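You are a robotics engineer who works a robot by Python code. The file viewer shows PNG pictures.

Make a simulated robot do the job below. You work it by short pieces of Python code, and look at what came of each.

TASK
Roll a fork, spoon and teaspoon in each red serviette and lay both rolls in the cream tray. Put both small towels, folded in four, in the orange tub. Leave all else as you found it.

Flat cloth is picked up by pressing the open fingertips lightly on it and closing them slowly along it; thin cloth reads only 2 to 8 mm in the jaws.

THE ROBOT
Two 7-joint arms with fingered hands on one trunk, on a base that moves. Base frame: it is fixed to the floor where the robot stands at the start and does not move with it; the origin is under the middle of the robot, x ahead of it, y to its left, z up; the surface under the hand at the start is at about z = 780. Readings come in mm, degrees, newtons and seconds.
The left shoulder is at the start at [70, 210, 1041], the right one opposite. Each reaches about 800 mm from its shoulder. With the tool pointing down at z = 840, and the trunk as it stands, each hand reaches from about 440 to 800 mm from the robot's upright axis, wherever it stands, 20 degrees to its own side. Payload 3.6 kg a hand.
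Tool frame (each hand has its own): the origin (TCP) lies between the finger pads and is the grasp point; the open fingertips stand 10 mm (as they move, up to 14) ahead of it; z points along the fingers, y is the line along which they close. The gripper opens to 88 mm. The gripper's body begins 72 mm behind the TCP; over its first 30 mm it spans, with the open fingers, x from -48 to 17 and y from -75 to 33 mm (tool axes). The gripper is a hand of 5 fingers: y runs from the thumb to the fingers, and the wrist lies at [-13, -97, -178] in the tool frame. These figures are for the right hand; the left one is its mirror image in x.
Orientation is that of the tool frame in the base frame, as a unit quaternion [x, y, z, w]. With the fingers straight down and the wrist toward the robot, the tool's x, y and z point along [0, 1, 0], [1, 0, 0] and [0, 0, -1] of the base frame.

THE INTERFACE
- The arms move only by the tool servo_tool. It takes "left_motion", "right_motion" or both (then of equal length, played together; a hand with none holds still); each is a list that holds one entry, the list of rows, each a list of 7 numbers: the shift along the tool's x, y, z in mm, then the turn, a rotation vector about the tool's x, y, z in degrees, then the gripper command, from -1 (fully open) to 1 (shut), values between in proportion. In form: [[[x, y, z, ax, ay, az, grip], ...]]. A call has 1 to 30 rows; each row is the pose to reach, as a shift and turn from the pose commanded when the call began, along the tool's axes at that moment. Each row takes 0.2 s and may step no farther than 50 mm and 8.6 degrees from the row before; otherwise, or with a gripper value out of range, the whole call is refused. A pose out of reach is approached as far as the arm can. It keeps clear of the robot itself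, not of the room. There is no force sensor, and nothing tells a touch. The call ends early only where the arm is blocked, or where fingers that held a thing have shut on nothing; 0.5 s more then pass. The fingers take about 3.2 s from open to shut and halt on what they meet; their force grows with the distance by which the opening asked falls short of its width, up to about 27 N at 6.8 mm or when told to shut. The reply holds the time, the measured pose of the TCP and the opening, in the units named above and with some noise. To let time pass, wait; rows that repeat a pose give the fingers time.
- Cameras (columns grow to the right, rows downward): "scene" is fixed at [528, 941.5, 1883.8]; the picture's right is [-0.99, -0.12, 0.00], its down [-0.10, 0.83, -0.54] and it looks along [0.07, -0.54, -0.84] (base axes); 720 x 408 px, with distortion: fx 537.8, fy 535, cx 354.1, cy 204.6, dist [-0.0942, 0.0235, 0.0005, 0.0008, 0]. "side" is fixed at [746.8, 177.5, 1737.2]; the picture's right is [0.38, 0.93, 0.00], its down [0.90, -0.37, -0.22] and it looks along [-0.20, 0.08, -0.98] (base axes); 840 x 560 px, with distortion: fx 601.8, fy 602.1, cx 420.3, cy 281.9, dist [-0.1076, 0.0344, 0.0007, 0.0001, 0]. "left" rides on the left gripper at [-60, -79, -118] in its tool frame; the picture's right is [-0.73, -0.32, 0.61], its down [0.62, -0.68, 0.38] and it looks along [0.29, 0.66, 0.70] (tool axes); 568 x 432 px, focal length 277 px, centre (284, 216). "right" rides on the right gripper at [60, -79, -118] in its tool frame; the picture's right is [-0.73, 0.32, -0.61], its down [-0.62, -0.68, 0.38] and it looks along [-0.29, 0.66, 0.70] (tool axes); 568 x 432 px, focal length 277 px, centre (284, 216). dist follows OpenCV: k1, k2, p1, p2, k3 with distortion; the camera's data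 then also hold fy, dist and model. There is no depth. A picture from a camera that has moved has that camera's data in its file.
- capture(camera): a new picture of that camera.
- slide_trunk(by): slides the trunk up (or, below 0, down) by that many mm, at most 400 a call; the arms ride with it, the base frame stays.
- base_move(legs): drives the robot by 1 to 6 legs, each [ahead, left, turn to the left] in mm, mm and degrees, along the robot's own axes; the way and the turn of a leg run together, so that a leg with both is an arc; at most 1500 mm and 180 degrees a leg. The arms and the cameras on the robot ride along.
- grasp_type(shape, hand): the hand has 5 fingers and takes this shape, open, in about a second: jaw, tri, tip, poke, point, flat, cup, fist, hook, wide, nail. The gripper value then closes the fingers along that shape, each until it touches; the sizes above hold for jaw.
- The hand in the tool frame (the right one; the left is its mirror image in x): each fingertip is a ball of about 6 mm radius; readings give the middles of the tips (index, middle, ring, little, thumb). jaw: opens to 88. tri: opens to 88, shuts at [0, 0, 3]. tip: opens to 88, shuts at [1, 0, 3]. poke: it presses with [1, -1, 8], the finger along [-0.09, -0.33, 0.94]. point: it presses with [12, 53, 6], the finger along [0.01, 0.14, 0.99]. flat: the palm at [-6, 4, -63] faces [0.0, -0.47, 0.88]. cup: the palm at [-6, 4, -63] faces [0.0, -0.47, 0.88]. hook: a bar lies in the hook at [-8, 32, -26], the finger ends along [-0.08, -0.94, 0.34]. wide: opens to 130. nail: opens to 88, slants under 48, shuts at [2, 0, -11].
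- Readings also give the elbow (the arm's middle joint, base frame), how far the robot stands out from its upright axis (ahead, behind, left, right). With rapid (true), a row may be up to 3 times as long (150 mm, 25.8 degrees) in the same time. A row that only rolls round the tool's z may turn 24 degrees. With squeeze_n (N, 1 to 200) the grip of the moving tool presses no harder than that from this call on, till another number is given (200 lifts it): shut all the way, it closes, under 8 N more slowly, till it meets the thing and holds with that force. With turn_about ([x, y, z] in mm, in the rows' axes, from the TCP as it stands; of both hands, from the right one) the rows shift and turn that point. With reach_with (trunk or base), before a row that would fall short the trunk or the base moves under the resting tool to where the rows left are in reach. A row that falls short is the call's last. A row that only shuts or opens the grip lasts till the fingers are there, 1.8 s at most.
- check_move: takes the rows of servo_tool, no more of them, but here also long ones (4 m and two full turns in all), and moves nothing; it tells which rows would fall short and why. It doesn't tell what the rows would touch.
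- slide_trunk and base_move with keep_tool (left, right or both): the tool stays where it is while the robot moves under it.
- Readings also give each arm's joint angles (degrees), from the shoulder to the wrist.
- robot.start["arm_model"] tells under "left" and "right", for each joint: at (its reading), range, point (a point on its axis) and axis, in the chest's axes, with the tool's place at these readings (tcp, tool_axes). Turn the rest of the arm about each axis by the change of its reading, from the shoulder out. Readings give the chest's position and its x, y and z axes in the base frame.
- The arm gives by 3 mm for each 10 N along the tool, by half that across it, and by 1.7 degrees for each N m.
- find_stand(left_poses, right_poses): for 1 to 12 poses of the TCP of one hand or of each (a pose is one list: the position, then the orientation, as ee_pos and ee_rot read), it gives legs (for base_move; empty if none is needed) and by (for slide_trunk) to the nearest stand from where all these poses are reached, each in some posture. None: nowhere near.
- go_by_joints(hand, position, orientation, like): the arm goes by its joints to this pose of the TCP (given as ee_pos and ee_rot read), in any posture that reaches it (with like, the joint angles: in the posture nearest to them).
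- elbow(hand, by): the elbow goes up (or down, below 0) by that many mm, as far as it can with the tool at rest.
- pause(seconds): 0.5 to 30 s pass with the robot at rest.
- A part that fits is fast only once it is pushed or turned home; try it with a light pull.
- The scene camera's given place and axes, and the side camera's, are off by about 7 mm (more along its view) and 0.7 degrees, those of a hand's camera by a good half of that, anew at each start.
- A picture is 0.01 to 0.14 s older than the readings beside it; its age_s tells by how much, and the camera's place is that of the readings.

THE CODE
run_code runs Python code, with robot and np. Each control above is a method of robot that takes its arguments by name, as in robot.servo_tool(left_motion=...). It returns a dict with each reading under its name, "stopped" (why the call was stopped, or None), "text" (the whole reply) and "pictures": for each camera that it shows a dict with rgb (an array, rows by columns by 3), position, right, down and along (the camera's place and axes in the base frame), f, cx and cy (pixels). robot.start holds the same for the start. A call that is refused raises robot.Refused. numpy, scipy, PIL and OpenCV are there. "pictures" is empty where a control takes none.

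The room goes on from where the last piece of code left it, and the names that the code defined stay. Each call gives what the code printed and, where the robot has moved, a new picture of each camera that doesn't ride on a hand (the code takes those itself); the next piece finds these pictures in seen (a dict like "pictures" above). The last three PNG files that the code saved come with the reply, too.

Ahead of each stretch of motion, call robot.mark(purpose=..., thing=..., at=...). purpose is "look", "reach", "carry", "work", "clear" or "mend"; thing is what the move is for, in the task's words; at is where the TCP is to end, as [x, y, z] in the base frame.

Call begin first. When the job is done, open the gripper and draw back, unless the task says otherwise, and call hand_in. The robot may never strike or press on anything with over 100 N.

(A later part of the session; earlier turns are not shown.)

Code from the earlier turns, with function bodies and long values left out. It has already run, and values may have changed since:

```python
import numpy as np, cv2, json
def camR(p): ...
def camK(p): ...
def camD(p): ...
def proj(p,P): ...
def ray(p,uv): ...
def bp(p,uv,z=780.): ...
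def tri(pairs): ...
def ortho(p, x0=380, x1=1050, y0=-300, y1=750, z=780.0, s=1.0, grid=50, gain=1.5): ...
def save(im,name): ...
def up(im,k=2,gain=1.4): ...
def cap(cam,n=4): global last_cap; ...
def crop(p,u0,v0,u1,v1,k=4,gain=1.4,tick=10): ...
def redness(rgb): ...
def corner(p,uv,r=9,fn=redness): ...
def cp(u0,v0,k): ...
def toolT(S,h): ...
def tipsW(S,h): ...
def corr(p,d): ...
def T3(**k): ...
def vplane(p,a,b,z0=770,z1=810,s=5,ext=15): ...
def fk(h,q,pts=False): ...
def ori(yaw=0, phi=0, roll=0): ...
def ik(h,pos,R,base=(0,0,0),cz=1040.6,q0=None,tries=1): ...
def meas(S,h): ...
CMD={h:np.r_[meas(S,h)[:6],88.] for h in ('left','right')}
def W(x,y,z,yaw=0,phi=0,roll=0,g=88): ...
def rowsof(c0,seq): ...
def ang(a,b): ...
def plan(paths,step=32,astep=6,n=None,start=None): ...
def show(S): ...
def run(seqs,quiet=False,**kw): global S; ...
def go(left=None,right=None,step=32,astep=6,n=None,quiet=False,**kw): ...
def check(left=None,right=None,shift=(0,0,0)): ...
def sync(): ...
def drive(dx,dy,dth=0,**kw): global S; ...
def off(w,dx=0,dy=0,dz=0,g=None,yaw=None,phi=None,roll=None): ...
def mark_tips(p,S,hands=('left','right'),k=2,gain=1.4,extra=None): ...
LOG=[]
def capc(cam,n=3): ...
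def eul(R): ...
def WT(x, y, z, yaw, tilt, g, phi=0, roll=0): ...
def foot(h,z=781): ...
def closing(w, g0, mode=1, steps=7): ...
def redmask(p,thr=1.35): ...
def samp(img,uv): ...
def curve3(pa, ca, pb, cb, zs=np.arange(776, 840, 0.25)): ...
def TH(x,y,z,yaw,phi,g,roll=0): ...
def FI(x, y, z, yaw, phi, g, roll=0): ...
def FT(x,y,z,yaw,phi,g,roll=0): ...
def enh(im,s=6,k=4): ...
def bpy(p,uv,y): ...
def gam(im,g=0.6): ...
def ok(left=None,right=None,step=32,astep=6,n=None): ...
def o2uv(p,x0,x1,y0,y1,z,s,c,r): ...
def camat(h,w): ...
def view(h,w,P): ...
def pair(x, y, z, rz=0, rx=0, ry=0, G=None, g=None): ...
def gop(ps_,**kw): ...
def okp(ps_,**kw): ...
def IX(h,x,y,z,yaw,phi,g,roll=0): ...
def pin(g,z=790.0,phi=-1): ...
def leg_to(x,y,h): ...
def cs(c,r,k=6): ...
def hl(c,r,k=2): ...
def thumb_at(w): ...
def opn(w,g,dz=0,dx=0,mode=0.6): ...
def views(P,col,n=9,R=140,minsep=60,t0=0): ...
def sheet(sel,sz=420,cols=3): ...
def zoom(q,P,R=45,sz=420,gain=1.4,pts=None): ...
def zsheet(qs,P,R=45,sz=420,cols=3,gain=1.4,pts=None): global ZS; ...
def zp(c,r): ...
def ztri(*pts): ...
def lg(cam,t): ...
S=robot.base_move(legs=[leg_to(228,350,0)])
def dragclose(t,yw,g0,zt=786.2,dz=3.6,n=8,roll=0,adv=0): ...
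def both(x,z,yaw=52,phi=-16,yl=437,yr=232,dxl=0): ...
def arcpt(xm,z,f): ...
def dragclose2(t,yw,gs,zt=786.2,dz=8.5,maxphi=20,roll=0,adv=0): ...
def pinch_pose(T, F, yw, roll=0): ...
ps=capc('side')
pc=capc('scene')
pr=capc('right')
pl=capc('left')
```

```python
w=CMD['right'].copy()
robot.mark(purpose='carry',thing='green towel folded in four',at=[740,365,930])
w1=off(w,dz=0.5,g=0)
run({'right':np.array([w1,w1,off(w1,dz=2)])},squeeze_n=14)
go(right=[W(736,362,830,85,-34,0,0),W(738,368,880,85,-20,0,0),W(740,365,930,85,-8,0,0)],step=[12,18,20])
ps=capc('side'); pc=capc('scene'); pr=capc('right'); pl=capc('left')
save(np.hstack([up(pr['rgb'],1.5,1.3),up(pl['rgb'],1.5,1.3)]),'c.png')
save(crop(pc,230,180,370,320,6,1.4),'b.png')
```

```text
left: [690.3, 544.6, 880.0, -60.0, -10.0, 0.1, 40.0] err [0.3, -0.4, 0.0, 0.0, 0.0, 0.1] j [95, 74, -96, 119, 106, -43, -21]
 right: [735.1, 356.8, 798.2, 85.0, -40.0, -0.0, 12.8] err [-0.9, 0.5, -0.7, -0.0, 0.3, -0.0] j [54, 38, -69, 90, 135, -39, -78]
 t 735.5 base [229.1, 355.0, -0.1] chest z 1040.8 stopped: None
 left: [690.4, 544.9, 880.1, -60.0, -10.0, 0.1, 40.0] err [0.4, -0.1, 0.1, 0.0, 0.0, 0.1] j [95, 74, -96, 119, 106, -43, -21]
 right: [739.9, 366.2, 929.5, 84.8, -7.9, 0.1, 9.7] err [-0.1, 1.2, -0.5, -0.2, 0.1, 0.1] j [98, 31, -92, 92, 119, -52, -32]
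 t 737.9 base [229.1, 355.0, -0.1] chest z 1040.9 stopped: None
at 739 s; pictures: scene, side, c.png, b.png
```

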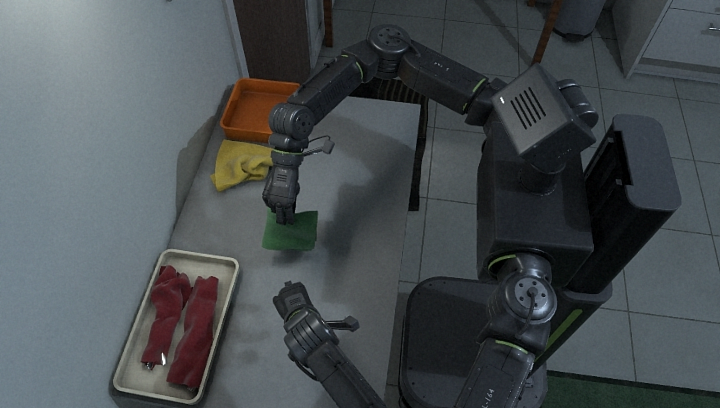

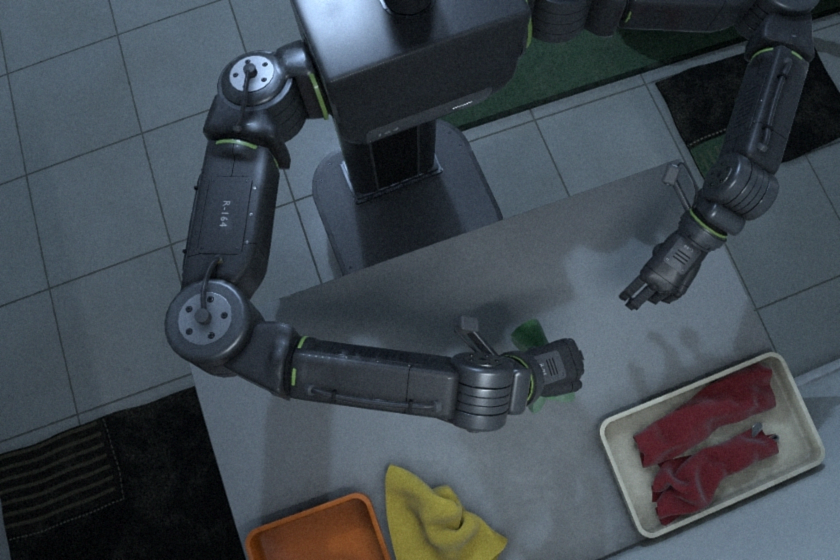

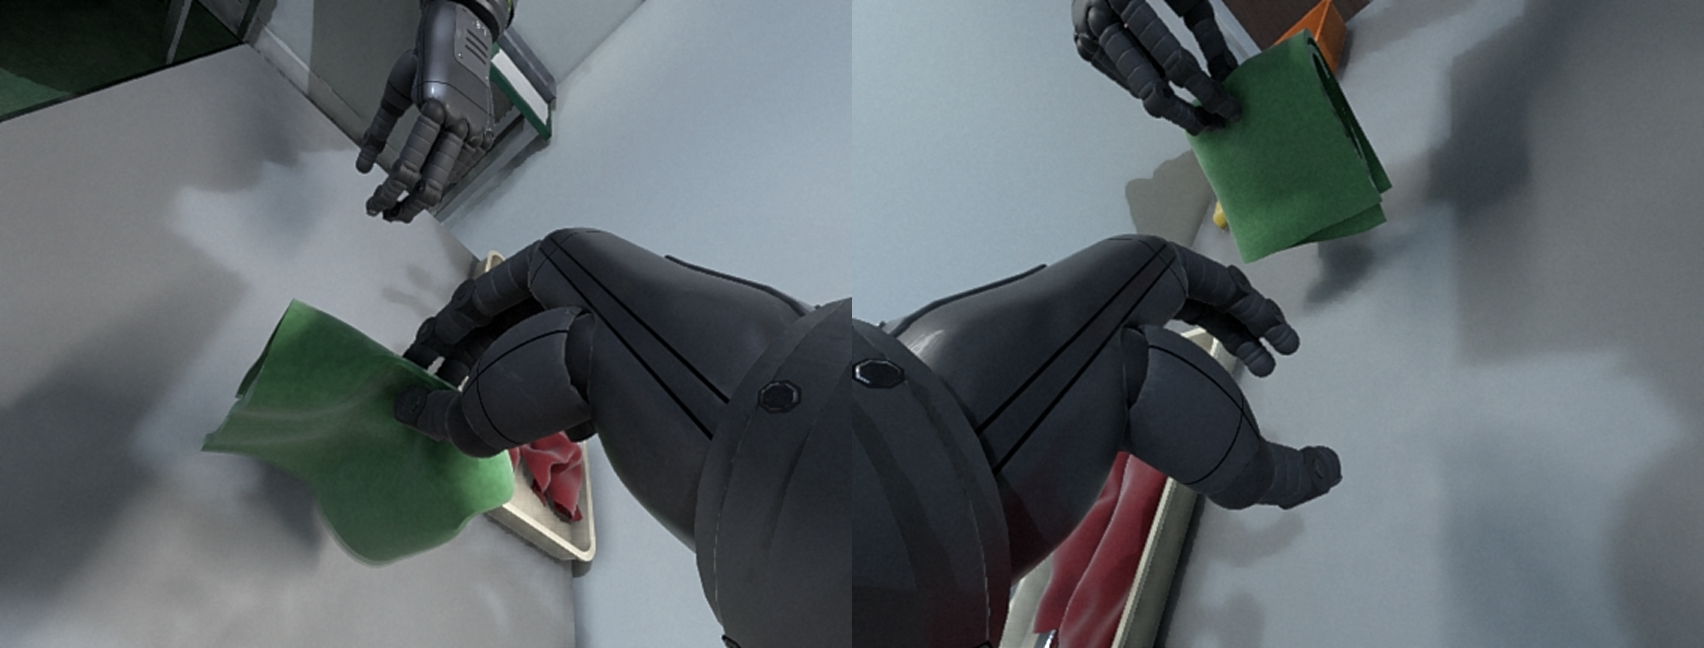

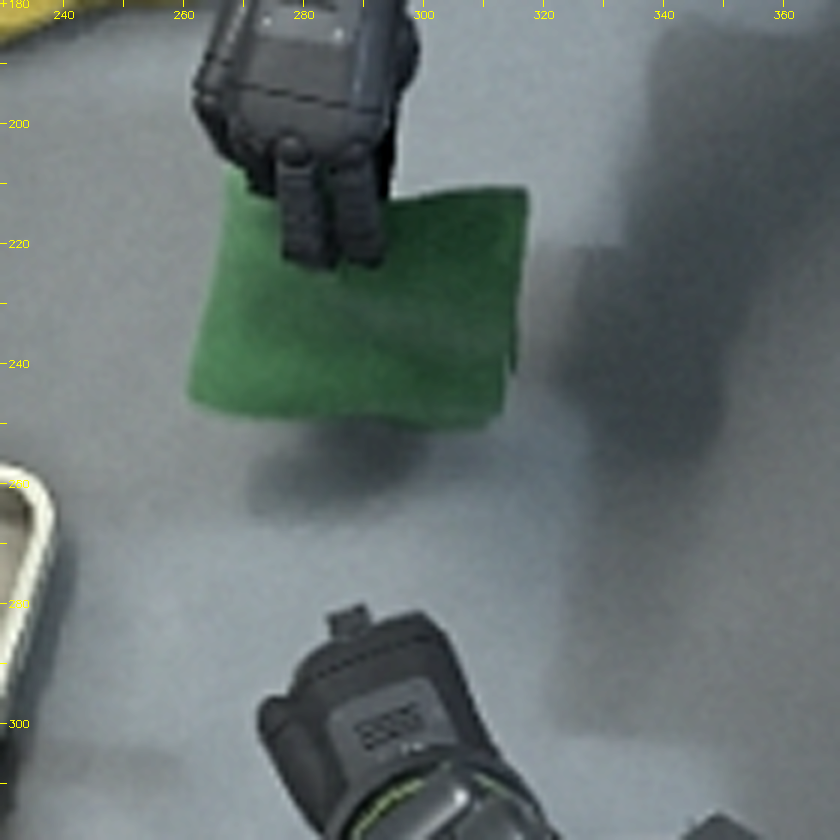

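```python
def px15(c,r,off0=0): return ((c-off0+0.5)/1.5-0.5,(r+0.5)/1.5-0.5)
def pxs(c,r): return (230+(c+0.5)/6-0.5,180+(r+0.5)/6-0.5)
print('near spine',tri([(pl,px15(1310,32,852)),(pc,pxs(527,189)),(pr,px15(294,300))]))
print('near bottom top-half',tri([(pl,px15(1385,221,852)),(pc,pxs(500,420))]))
print('near bottom bottom-half',tri([(pl,px15(1391,187,852)),(pr,px15(204,447))]))
print('far bottom top-half',tri([(pl,px15(1249,262,852)),(pc,pxs(188,398))]))
save(np.hstack([ortho(pc,780,1030,-160,100,835,2.5,grid=20,gain=1.2),ortho(pc,780,1030,-160,100,784,2.5,grid=20,gain=1.2)]),'a.png')
save(np.hstack([ortho(ps,780,1030,-160,100,835,2.5,grid=20,gain=1.4),ortho(ps,780,1030,-160,100,784,2.5,grid=20,gain=1.4)]),'b.png')
print(tipsW(S,'right'))
```

```text
near spine (array([681.58813194, 356.75154557, 931.95470959]), [np.float64(7.032413258516558), np.float64(6.14002646195382), np.float64(5.091208591541355)])
near bottom top-half (array([699.78193494, 377.4783594 , 807.36613939]), [np.float64(1.2706128720310899), np.float64(1.27061287203135)])
near bottom bottom-half (array([694.82863849, 355.26289738, 814.50293017]), [np.float64(1.3734239822621956), np.float64(1.3734239822620637)])
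far bottom top-half (array([810.56585836, 390.80077492, 831.31065825]), [np.float64(3.2071241040419673), np.float64(3.2071241040419323)])
[[734.09001348 376.40205846 927.72459585]
 [748.81291288 374.86255222 928.47035299]
 [759.76944921 352.51366328 983.43699264]
 [770.02189241 351.4439251  986.62494947]
 [737.31098512 358.72649753 926.62011063]]
at 739 s; pictures: a.png, b.png
```

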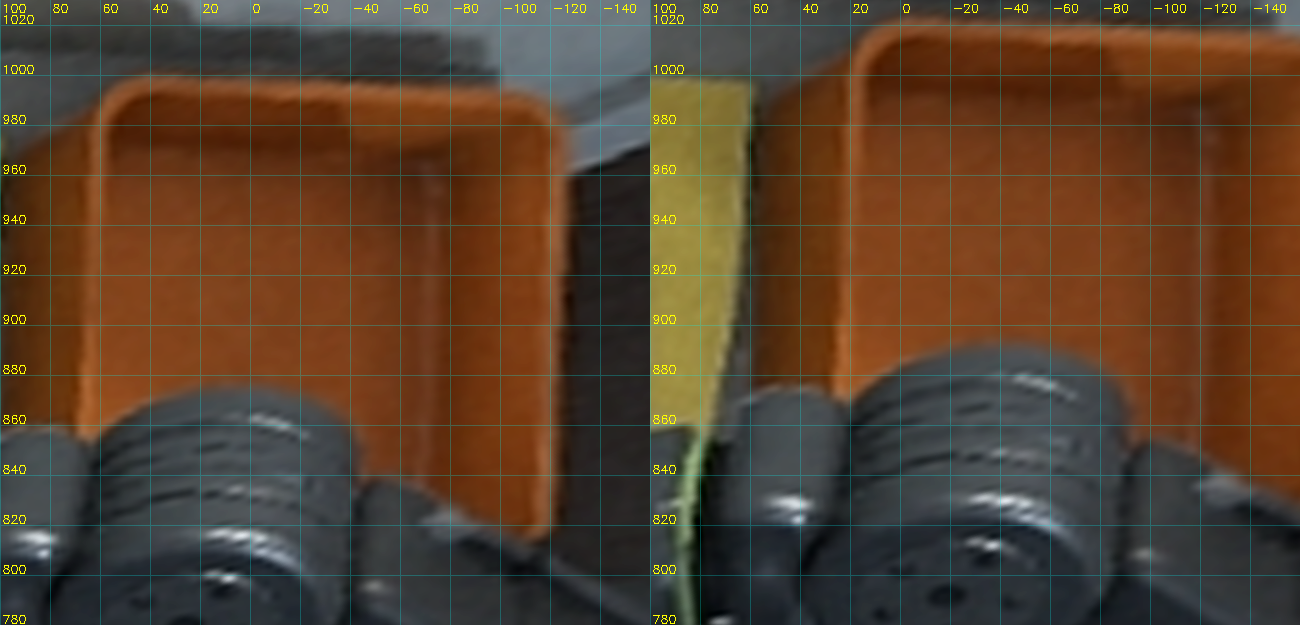

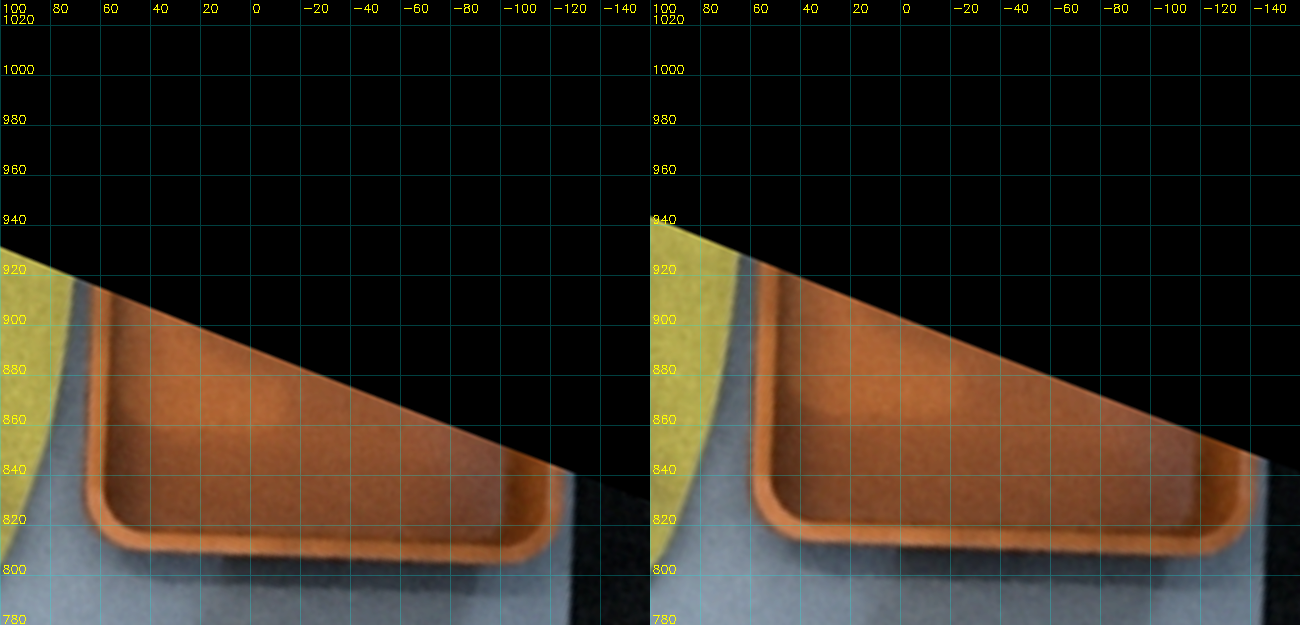

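```python
path=[W(775,270,972,66,-8,0,0),W(860,100,982,28,-8,0,0),W(935,-10,975,2,-8,0,0),W(955,-24,935,-2,-8,0,0),W(957,-24,912,-2,-8,0,0)]
st=[35,42,35,22,14]
g1=ok(right=path,step=st)
g2=ok(right=path+[W(944,-24,885,-2,-8,0,0),W(915,-24,855,-2,-6,0,0),W(886,-24,823,-2,-3,0,0),W(869,-24,807,-2,0,0,0)])
print(g1,g2)
if g1 and g2:
    robot.mark(purpose='carry',thing='green towel folded in four, into the orange tub',at=[869,-24,807])
    go(right=path,step=st)
    ps=capc('side'); pc=capc('scene'); pr=capc('right')
    save(np.hstack([up(pr['rgb'],1.5,1.3),cv2.resize(crop(pc,200,50,330,180,5,1.3),(648,648))]),'c.png')
```

```text
True True
 left: [690.3, 544.1, 880.1, -60.0, -9.9, -0.0, 40.0] err [0.3, -0.9, 0.1, 0.0, 0.1, -0.0] j [95, 74, -96, 119, 106, -43, -21]
 right: [957.0, -23.1, 911.2, -1.7, -7.9, -0.2, 6.1] err [0.0, 0.9, -0.8, 0.3, 0.1, -0.2] j [101, 42, -107, 51, 93, -43, 14]
 t 743.7 base [229.1, 355.0, -0.1] chest z 1042.2 stopped: None
at 744 s; pictures: scene, side, c.png
```

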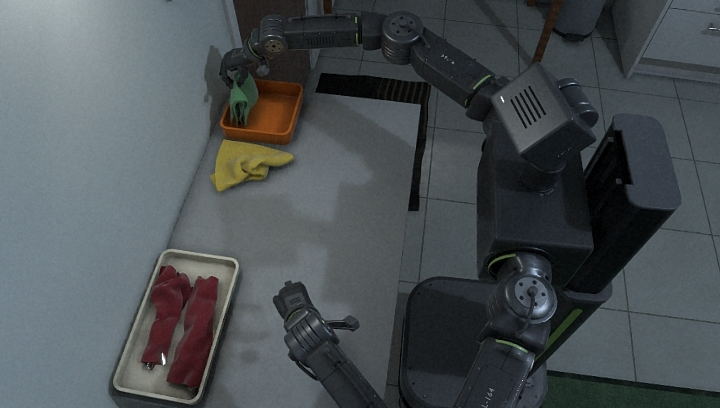

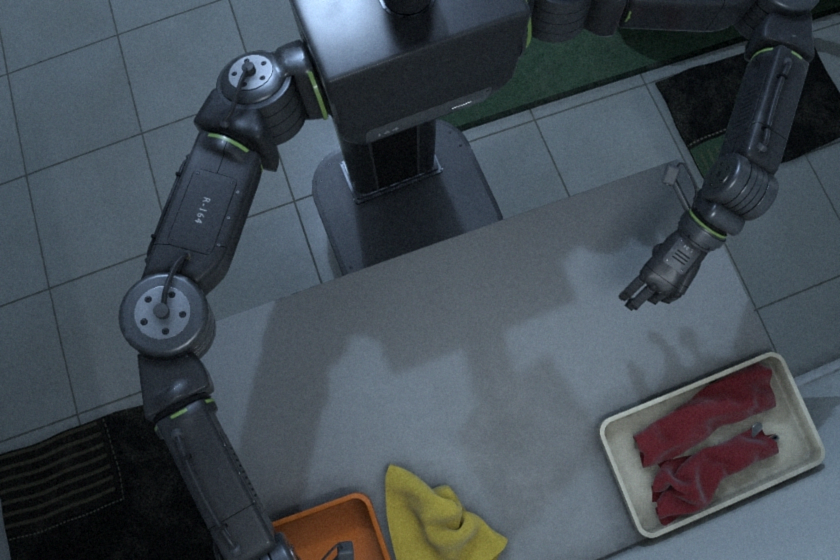

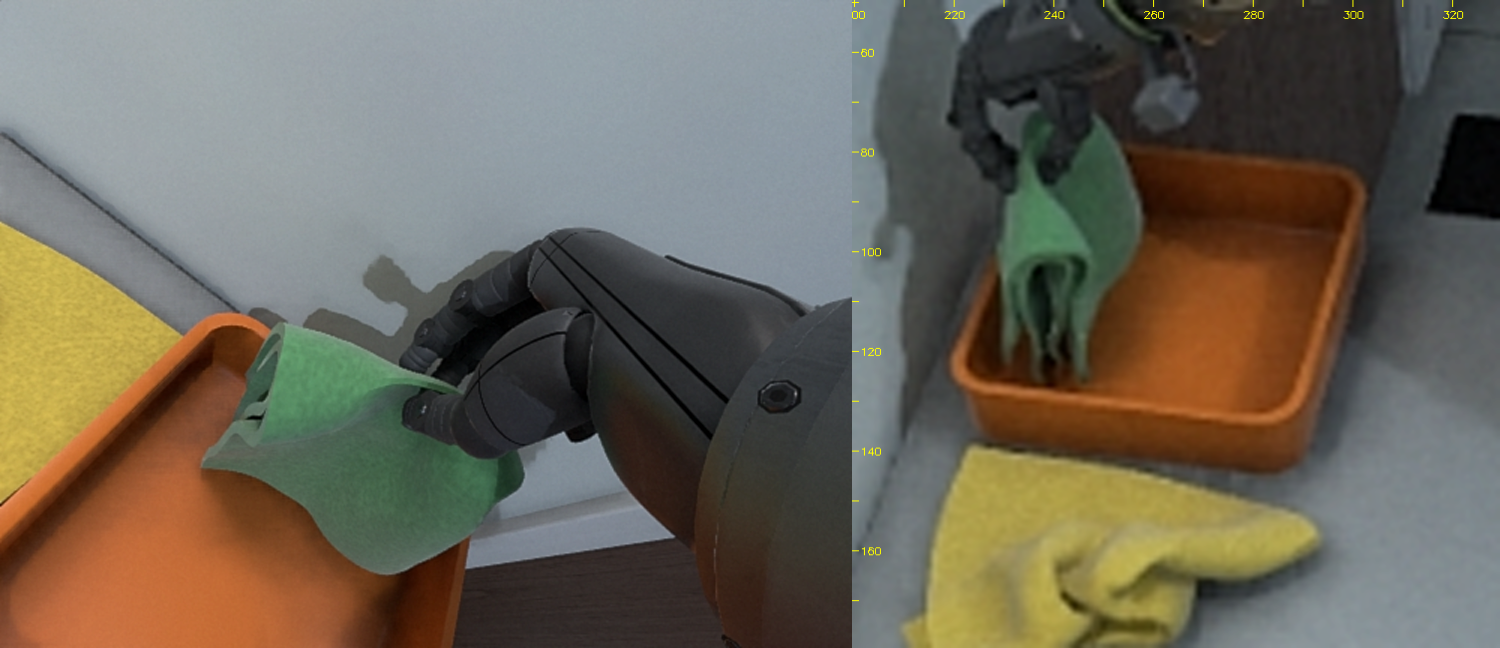

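```python
print(tri([(pr,px15(202,466)),(pc,(246.3,125.8))]))
print(tri([(pr,px15(280,324)),(pc,(243,100))]))
print(tri([(pr,px15(390,574)),(pc,(257,97))]))
for uv in [(230,124),(237,126),(241,125.5),(246.3,125.8)]:
    print(uv,[np.round(bp(pc,uv,z)).tolist() for z in (785,795,805)])
print(tipsW(S,'right'))
save(np.hstack([crop(pr,120,190,360,400,4,1.3),crop(pc,215,60,285,144,10,1.4)]),'a.png')
```

```text
(array([939.44241   ,  14.43205973, 792.70804063]), [np.float64(2.071382527654662), np.float64(2.0713825276543485)])
(array([926.42075192,  36.12923458, 921.78533663]), [np.float64(5.4341018435387545), np.float64(5.434101843538733)])
(array([ 951.58350988, -135.40332123,  750.76322231]), [np.float64(0.7242248217165296), np.float64(0.7242248217169807)])
(230, 124) [[[991.0, 6.0, 785.0]], [[987.0, 14.0, 795.0]], [[983.0, 23.0, 805.0]]]
(237, 126) [[[970.0, 11.0, 785.0]], [[966.0, 19.0, 795.0]], [[962.0, 28.0, 805.0]]]
(241, 125.5) [[[959.0, 8.0, 785.0]], [[955.0, 16.0, 795.0]], [[952.0, 25.0, 805.0]]]
(246.3, 125.8) [[[945.0, 7.0, 785.0]], [[941.0, 16.0, 795.0]], [[937.0, 24.0, 805.0]]]
[[966.12366138 -15.47572572 909.686975  ]
 [967.12665971 -31.11166717 910.04936876]
 [944.50524702 -43.44061546 965.25044413]
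 [944.05114609 -53.72004376 968.49808114]
 [948.5389085  -24.56144893 907.10316005]]
at 744 s; pictures: a.png
```

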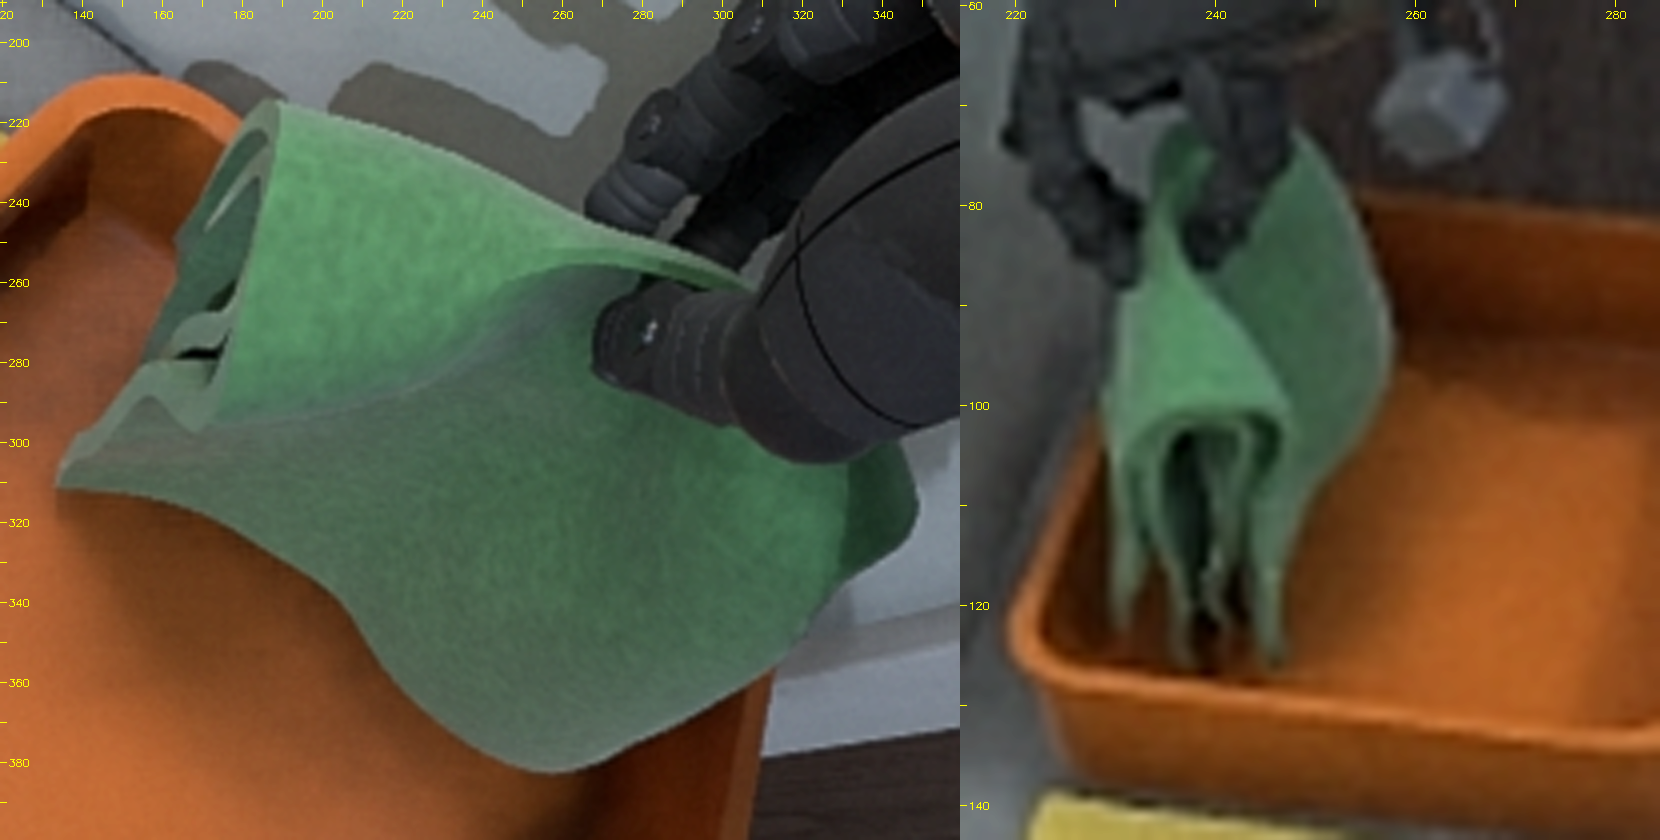

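```python
path=[W(975,-22,908,-2,-20,0,0),W(970,-22,895,-2,-22,0,0),W(945,-22,876,-2,-22,0,0),W(914,-22,852,-2,-20,0,0),W(886,-22,830,-2,-17,0,0),W(867,-22,816,-2,-15,0,0)]
st=[10,8,14,16,14,10]
if ok(right=path,step=st):
    go(right=path,step=st)
    ps=capc('side'); pc=capc('scene'); pr=capc('right')
    save(np.hstack([up(pr['rgb'],1.5,1.3),cv2.resize(crop(pc,200,50,330,180,5,1.3),(648,648))]),'c.png')
```

```text
left: [690.4, 543.9, 880.1, -60.0, -9.9, -0.0, 40.0] err [0.4, -1.1, 0.1, 0.0, 0.1, -0.0] j [95, 74, -96, 119, 106, -43, -21]
 right: [866.8, -21.0, 815.4, -2.0, -14.9, -0.2, 5.8] err [-0.2, 1.0, -0.6, 0.0, 0.1, -0.2] j [96, 63, -113, 89, 50, -32, 56]
 t 747.8 base [229.1, 355.0, -0.1] chest z 1041.3 stopped: None
at 748 s; pictures: scene, side, c.png
```

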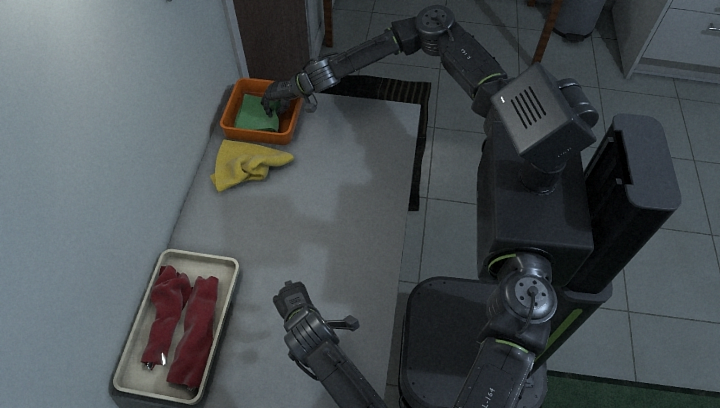

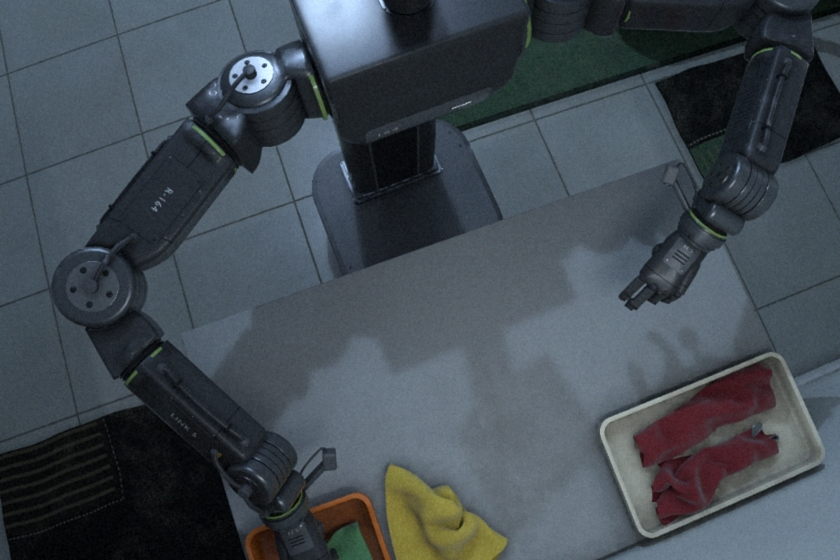

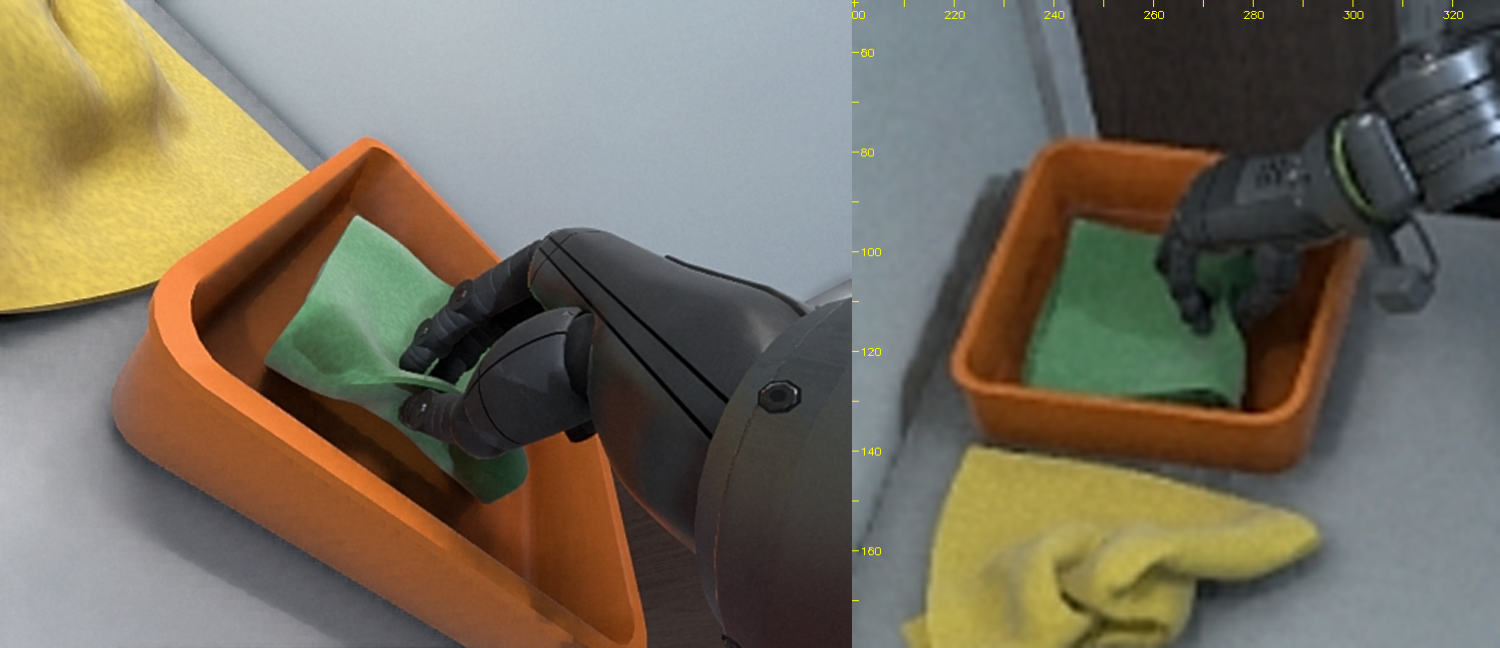

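```python
sel=views([840,120,795],'y',n=9,R=120,minsep=70)
save(sheet(sel,440),'a.png')
save(np.hstack([ortho(ps,770,1020,30,260,790,3.0,grid=20,gain=1.3),ortho(pc,770,1020,30,260,790,3.0,grid=20,gain=1.1)]),'b.png')
```

```text
at 748 s; pictures: a.png, b.png
```

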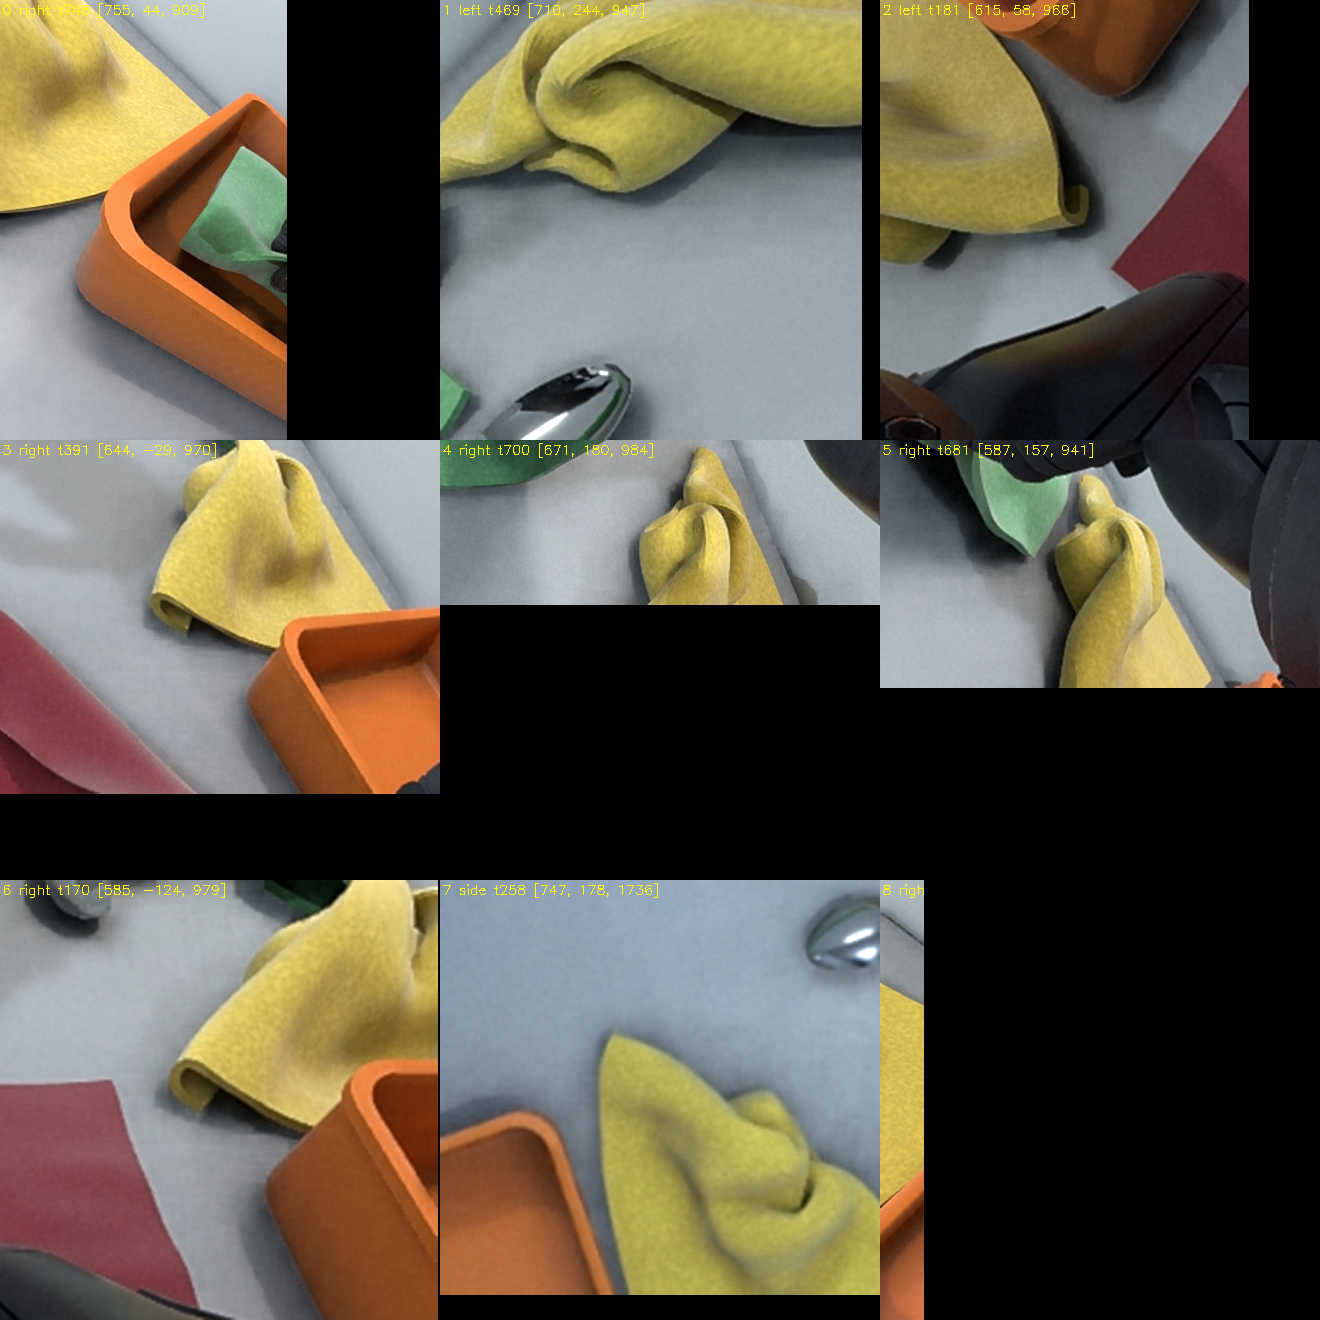

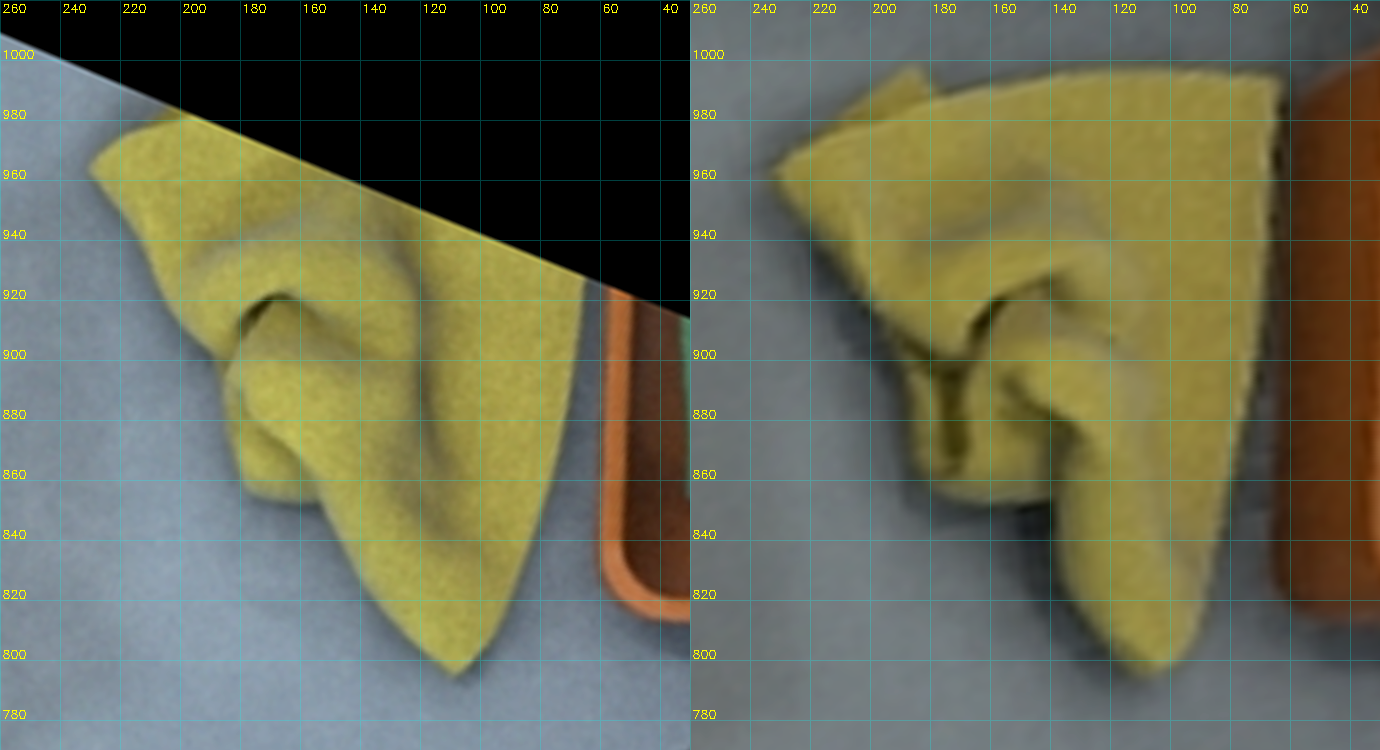

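```python
qs=[q for q in LOG if q['cam']=='scene' and q['t']>590]
ts=[];sel=[]
for q in qs:
    if not ts or q['t']-ts[-1]>0.5: ts.append(q['t']); sel.append(q)
print(np.round(ts,0))
ims=[]
for q in sel[:20]:
    im=up(q['rgb'][130:350,190:410],1.5,1.4).copy(); cv2.putText(im,f"t{q['t']:.0f}",(2,14),0,0.5,(255,255,0),1); ims.append(im)
while len(ims)%5: ims.append(np.zeros_like(ims[0]))
save(np.vstack([np.hstack(ims[i:i+5]) for i in range(0,len(ims),5)]),'a.png')
qq=[lg('right',391),lg('right',170),lg('left',181),lg('side',258),lg('left',469),pc]
save(zsheet(qq,[805,102,792],R=40,sz=440),'b.png')
```

```text
[615. 634. 642. 653. 665. 674. 681. 692. 700. 706. 723. 734. 738. 744. 748.]
at 748 s; pictures: a.png, b.png
```

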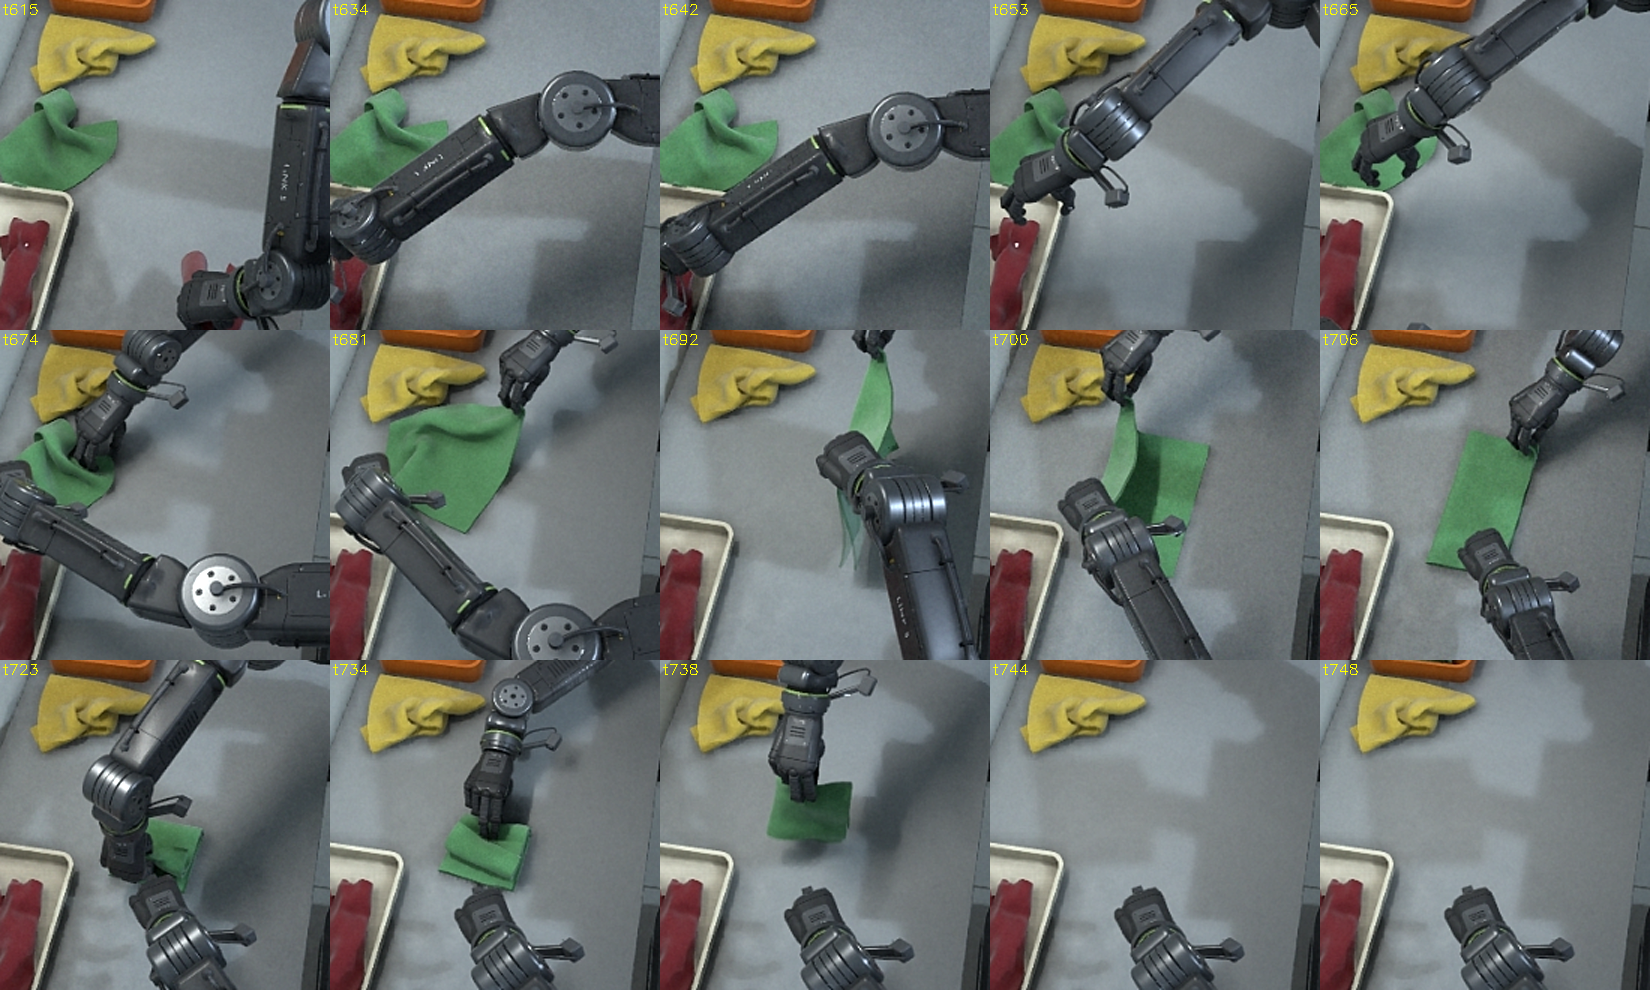

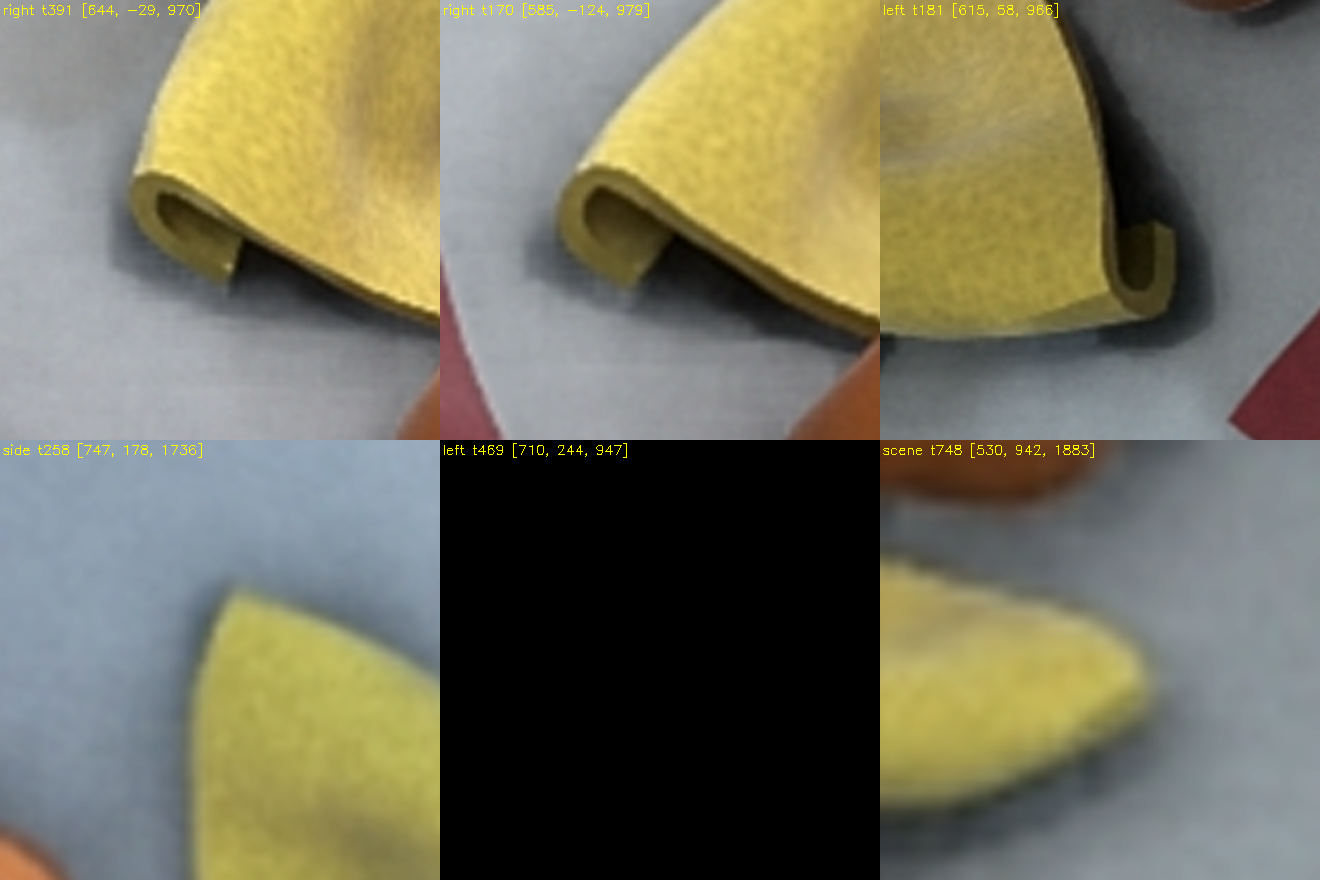

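```python
print('E',ztri((228,288),(628,291),(1174,232)))
print('extreme',ztri((132,205),(560,220),(1145,315),(240,592)))
print('top',ztri((152,172),(597,166),(1108,275)))
print('low bend',ztri((160,245),(585,260),(1172,290)))
for z in (796,800,804):
    print(z,[np.round(bp(*zp(c,r),z)[0],1).tolist() for c,r in [(195,700),(197,800),(210,650),(330,615),(430,675)]])
```

```text
E (array([806.5,  97.6, 778.9]), array([2.3, 1.2, 1.8]))
extreme (array([794.5, 111.1, 784.9]), array([0.9, 0.7, 1.5, 1.8]))
top (array([790.3, 106.8, 799.4]), array([0.9, 0.4, 0.7]))
low bend (array([799.8, 106.9, 778.8]), array([0.9, 1. , 1.9]))
796 [[809.7, 95.5, 796.0], [826.4, 89.3, 796.0], [802.5, 101.3, 796.0], [804.9, 124.0, 796.0], [821.7, 137.0, 796.0]]
800 [[809.5, 95.8, 800.0], [826.0, 89.6, 800.0], [802.2, 101.7, 800.0], [804.7, 124.3, 800.0], [821.4, 137.1, 800.0]]
804 [[809.2, 96.2, 804.0], [825.7, 90.0, 804.0], [802.0, 102.0, 804.0], [804.4, 124.5, 804.0], [821.1, 137.3, 804.0]]
at 748 s; pictures: none, as the robot has not moved
```

```python
yw=-38; u=np.array([np.cos(np.radians(yw)),np.sin(np.radians(yw))])
P0=np.array([799.5,116.5])
def PP(a,za,b,zb,yw=yw,P0=P0):
    u=np.array([np.cos(np.radians(yw)),np.sin(np.radians(yw))])
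    return pinch_pose([*(P0+a*u),za],[*(P0+b*u),zb],yw)
wa=PP(-20,786.6,19,800); wb=PP(-1,786.4,17,797)
print(wa.round(1),wb.round(1))
L=[W(720,380,900,-52,-14,0,34),W(775,170,870,-42,-18,0,30),off(wa,dx=-3,dy=3,dz=32),wa,wb,W(775,125,830,-38,-20,0,0),W(720,160,835,-42,-16,0,0),W(675,240,835,-50,-16,0,0),W(670,370,835,-55,-16,0,0)]
for w in L: print(w.round(),ik('left',w[:3],ori(*w[3:6]),(229,355,0),1041,q0=S['left joints'] if 'left joints' in S else None))
print([k for k in S])
Rr=[W(866,-22,816,-2,-15,0,26),W(852,-22,870,-2,-12,0,30)]+[W(790,-70,920,25,-10,0,30)]*7
print(ok(left=L,right=Rr))
```

```text
[798.5 117.3 795.7 -38.  -19.    0.   28.6] [804.8 112.4 793.9 -38.  -30.5   0.    8.3]
[720. 380. 900. -52. -14.   0.  34.] (array([ 71.,  43., -66., 119.,  64., -58.,  23.]), np.float64(0.0))
[775. 170. 870. -42. -18.   0.  30.] (array([-63., 144.,  61., 121.,  36., -26.,  84.]), np.float64(185.0))
[795. 120. 828. -38. -19.   0.  29.] (array([-63., 144.,  58., 122.,  28., -26.,  94.]), np.float64(250.5))
[798. 117. 796. -38. -19.   0.  29.] (array([-63., 144.,  56., 122.,  23., -25.,  98.]), np.float64(266.4))
[805. 112. 794. -38. -30.   0.   8.] (array([-63., 144.,  49., 121., 161.,  25., -47.]), np.float64(273.3))
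[775. 125. 830. -38. -20.   0.   0.] (array([-63., 144.,  59., 124.,  26., -27.,  96.]), np.float64(239.5))
[720. 160. 835. -42. -16.   0.   0.] (array([-63., 144.,  59., 127.,  32., -28.,  90.]), np.float64(193.9))
[675. 240. 835. -50. -16.   0.   0.] (array([-63., 144.,  45., 128., 161.,  21., -52.]), np.float64(127.8))
[670. 370. 835. -55. -16.   0.   0.] (array([ 54.,  44., -63., 128.,  51., -55.,  24.]), np.float64(0.0))
['stopped', 'text', 'time_s', 'left_ee_pos', 'left_ee_rot', 'left_grip_width', 'left_shape', 'left_fingertips', 'left_joint angles', 'left_elbow', 'right_ee_pos', 'right_ee_rot', 'right_grip_width', 'right_shape', 'right_fingertips', 'right_joint angles', 'right_elbow', "right joints allow a turn about the tool's z of", 'trunk travel left (down, up)', 'robot x, y, heading', 'stands out', 'chest position', 'chest axes', 'pictures']
True
at 748 s; pictures: scene, side
```

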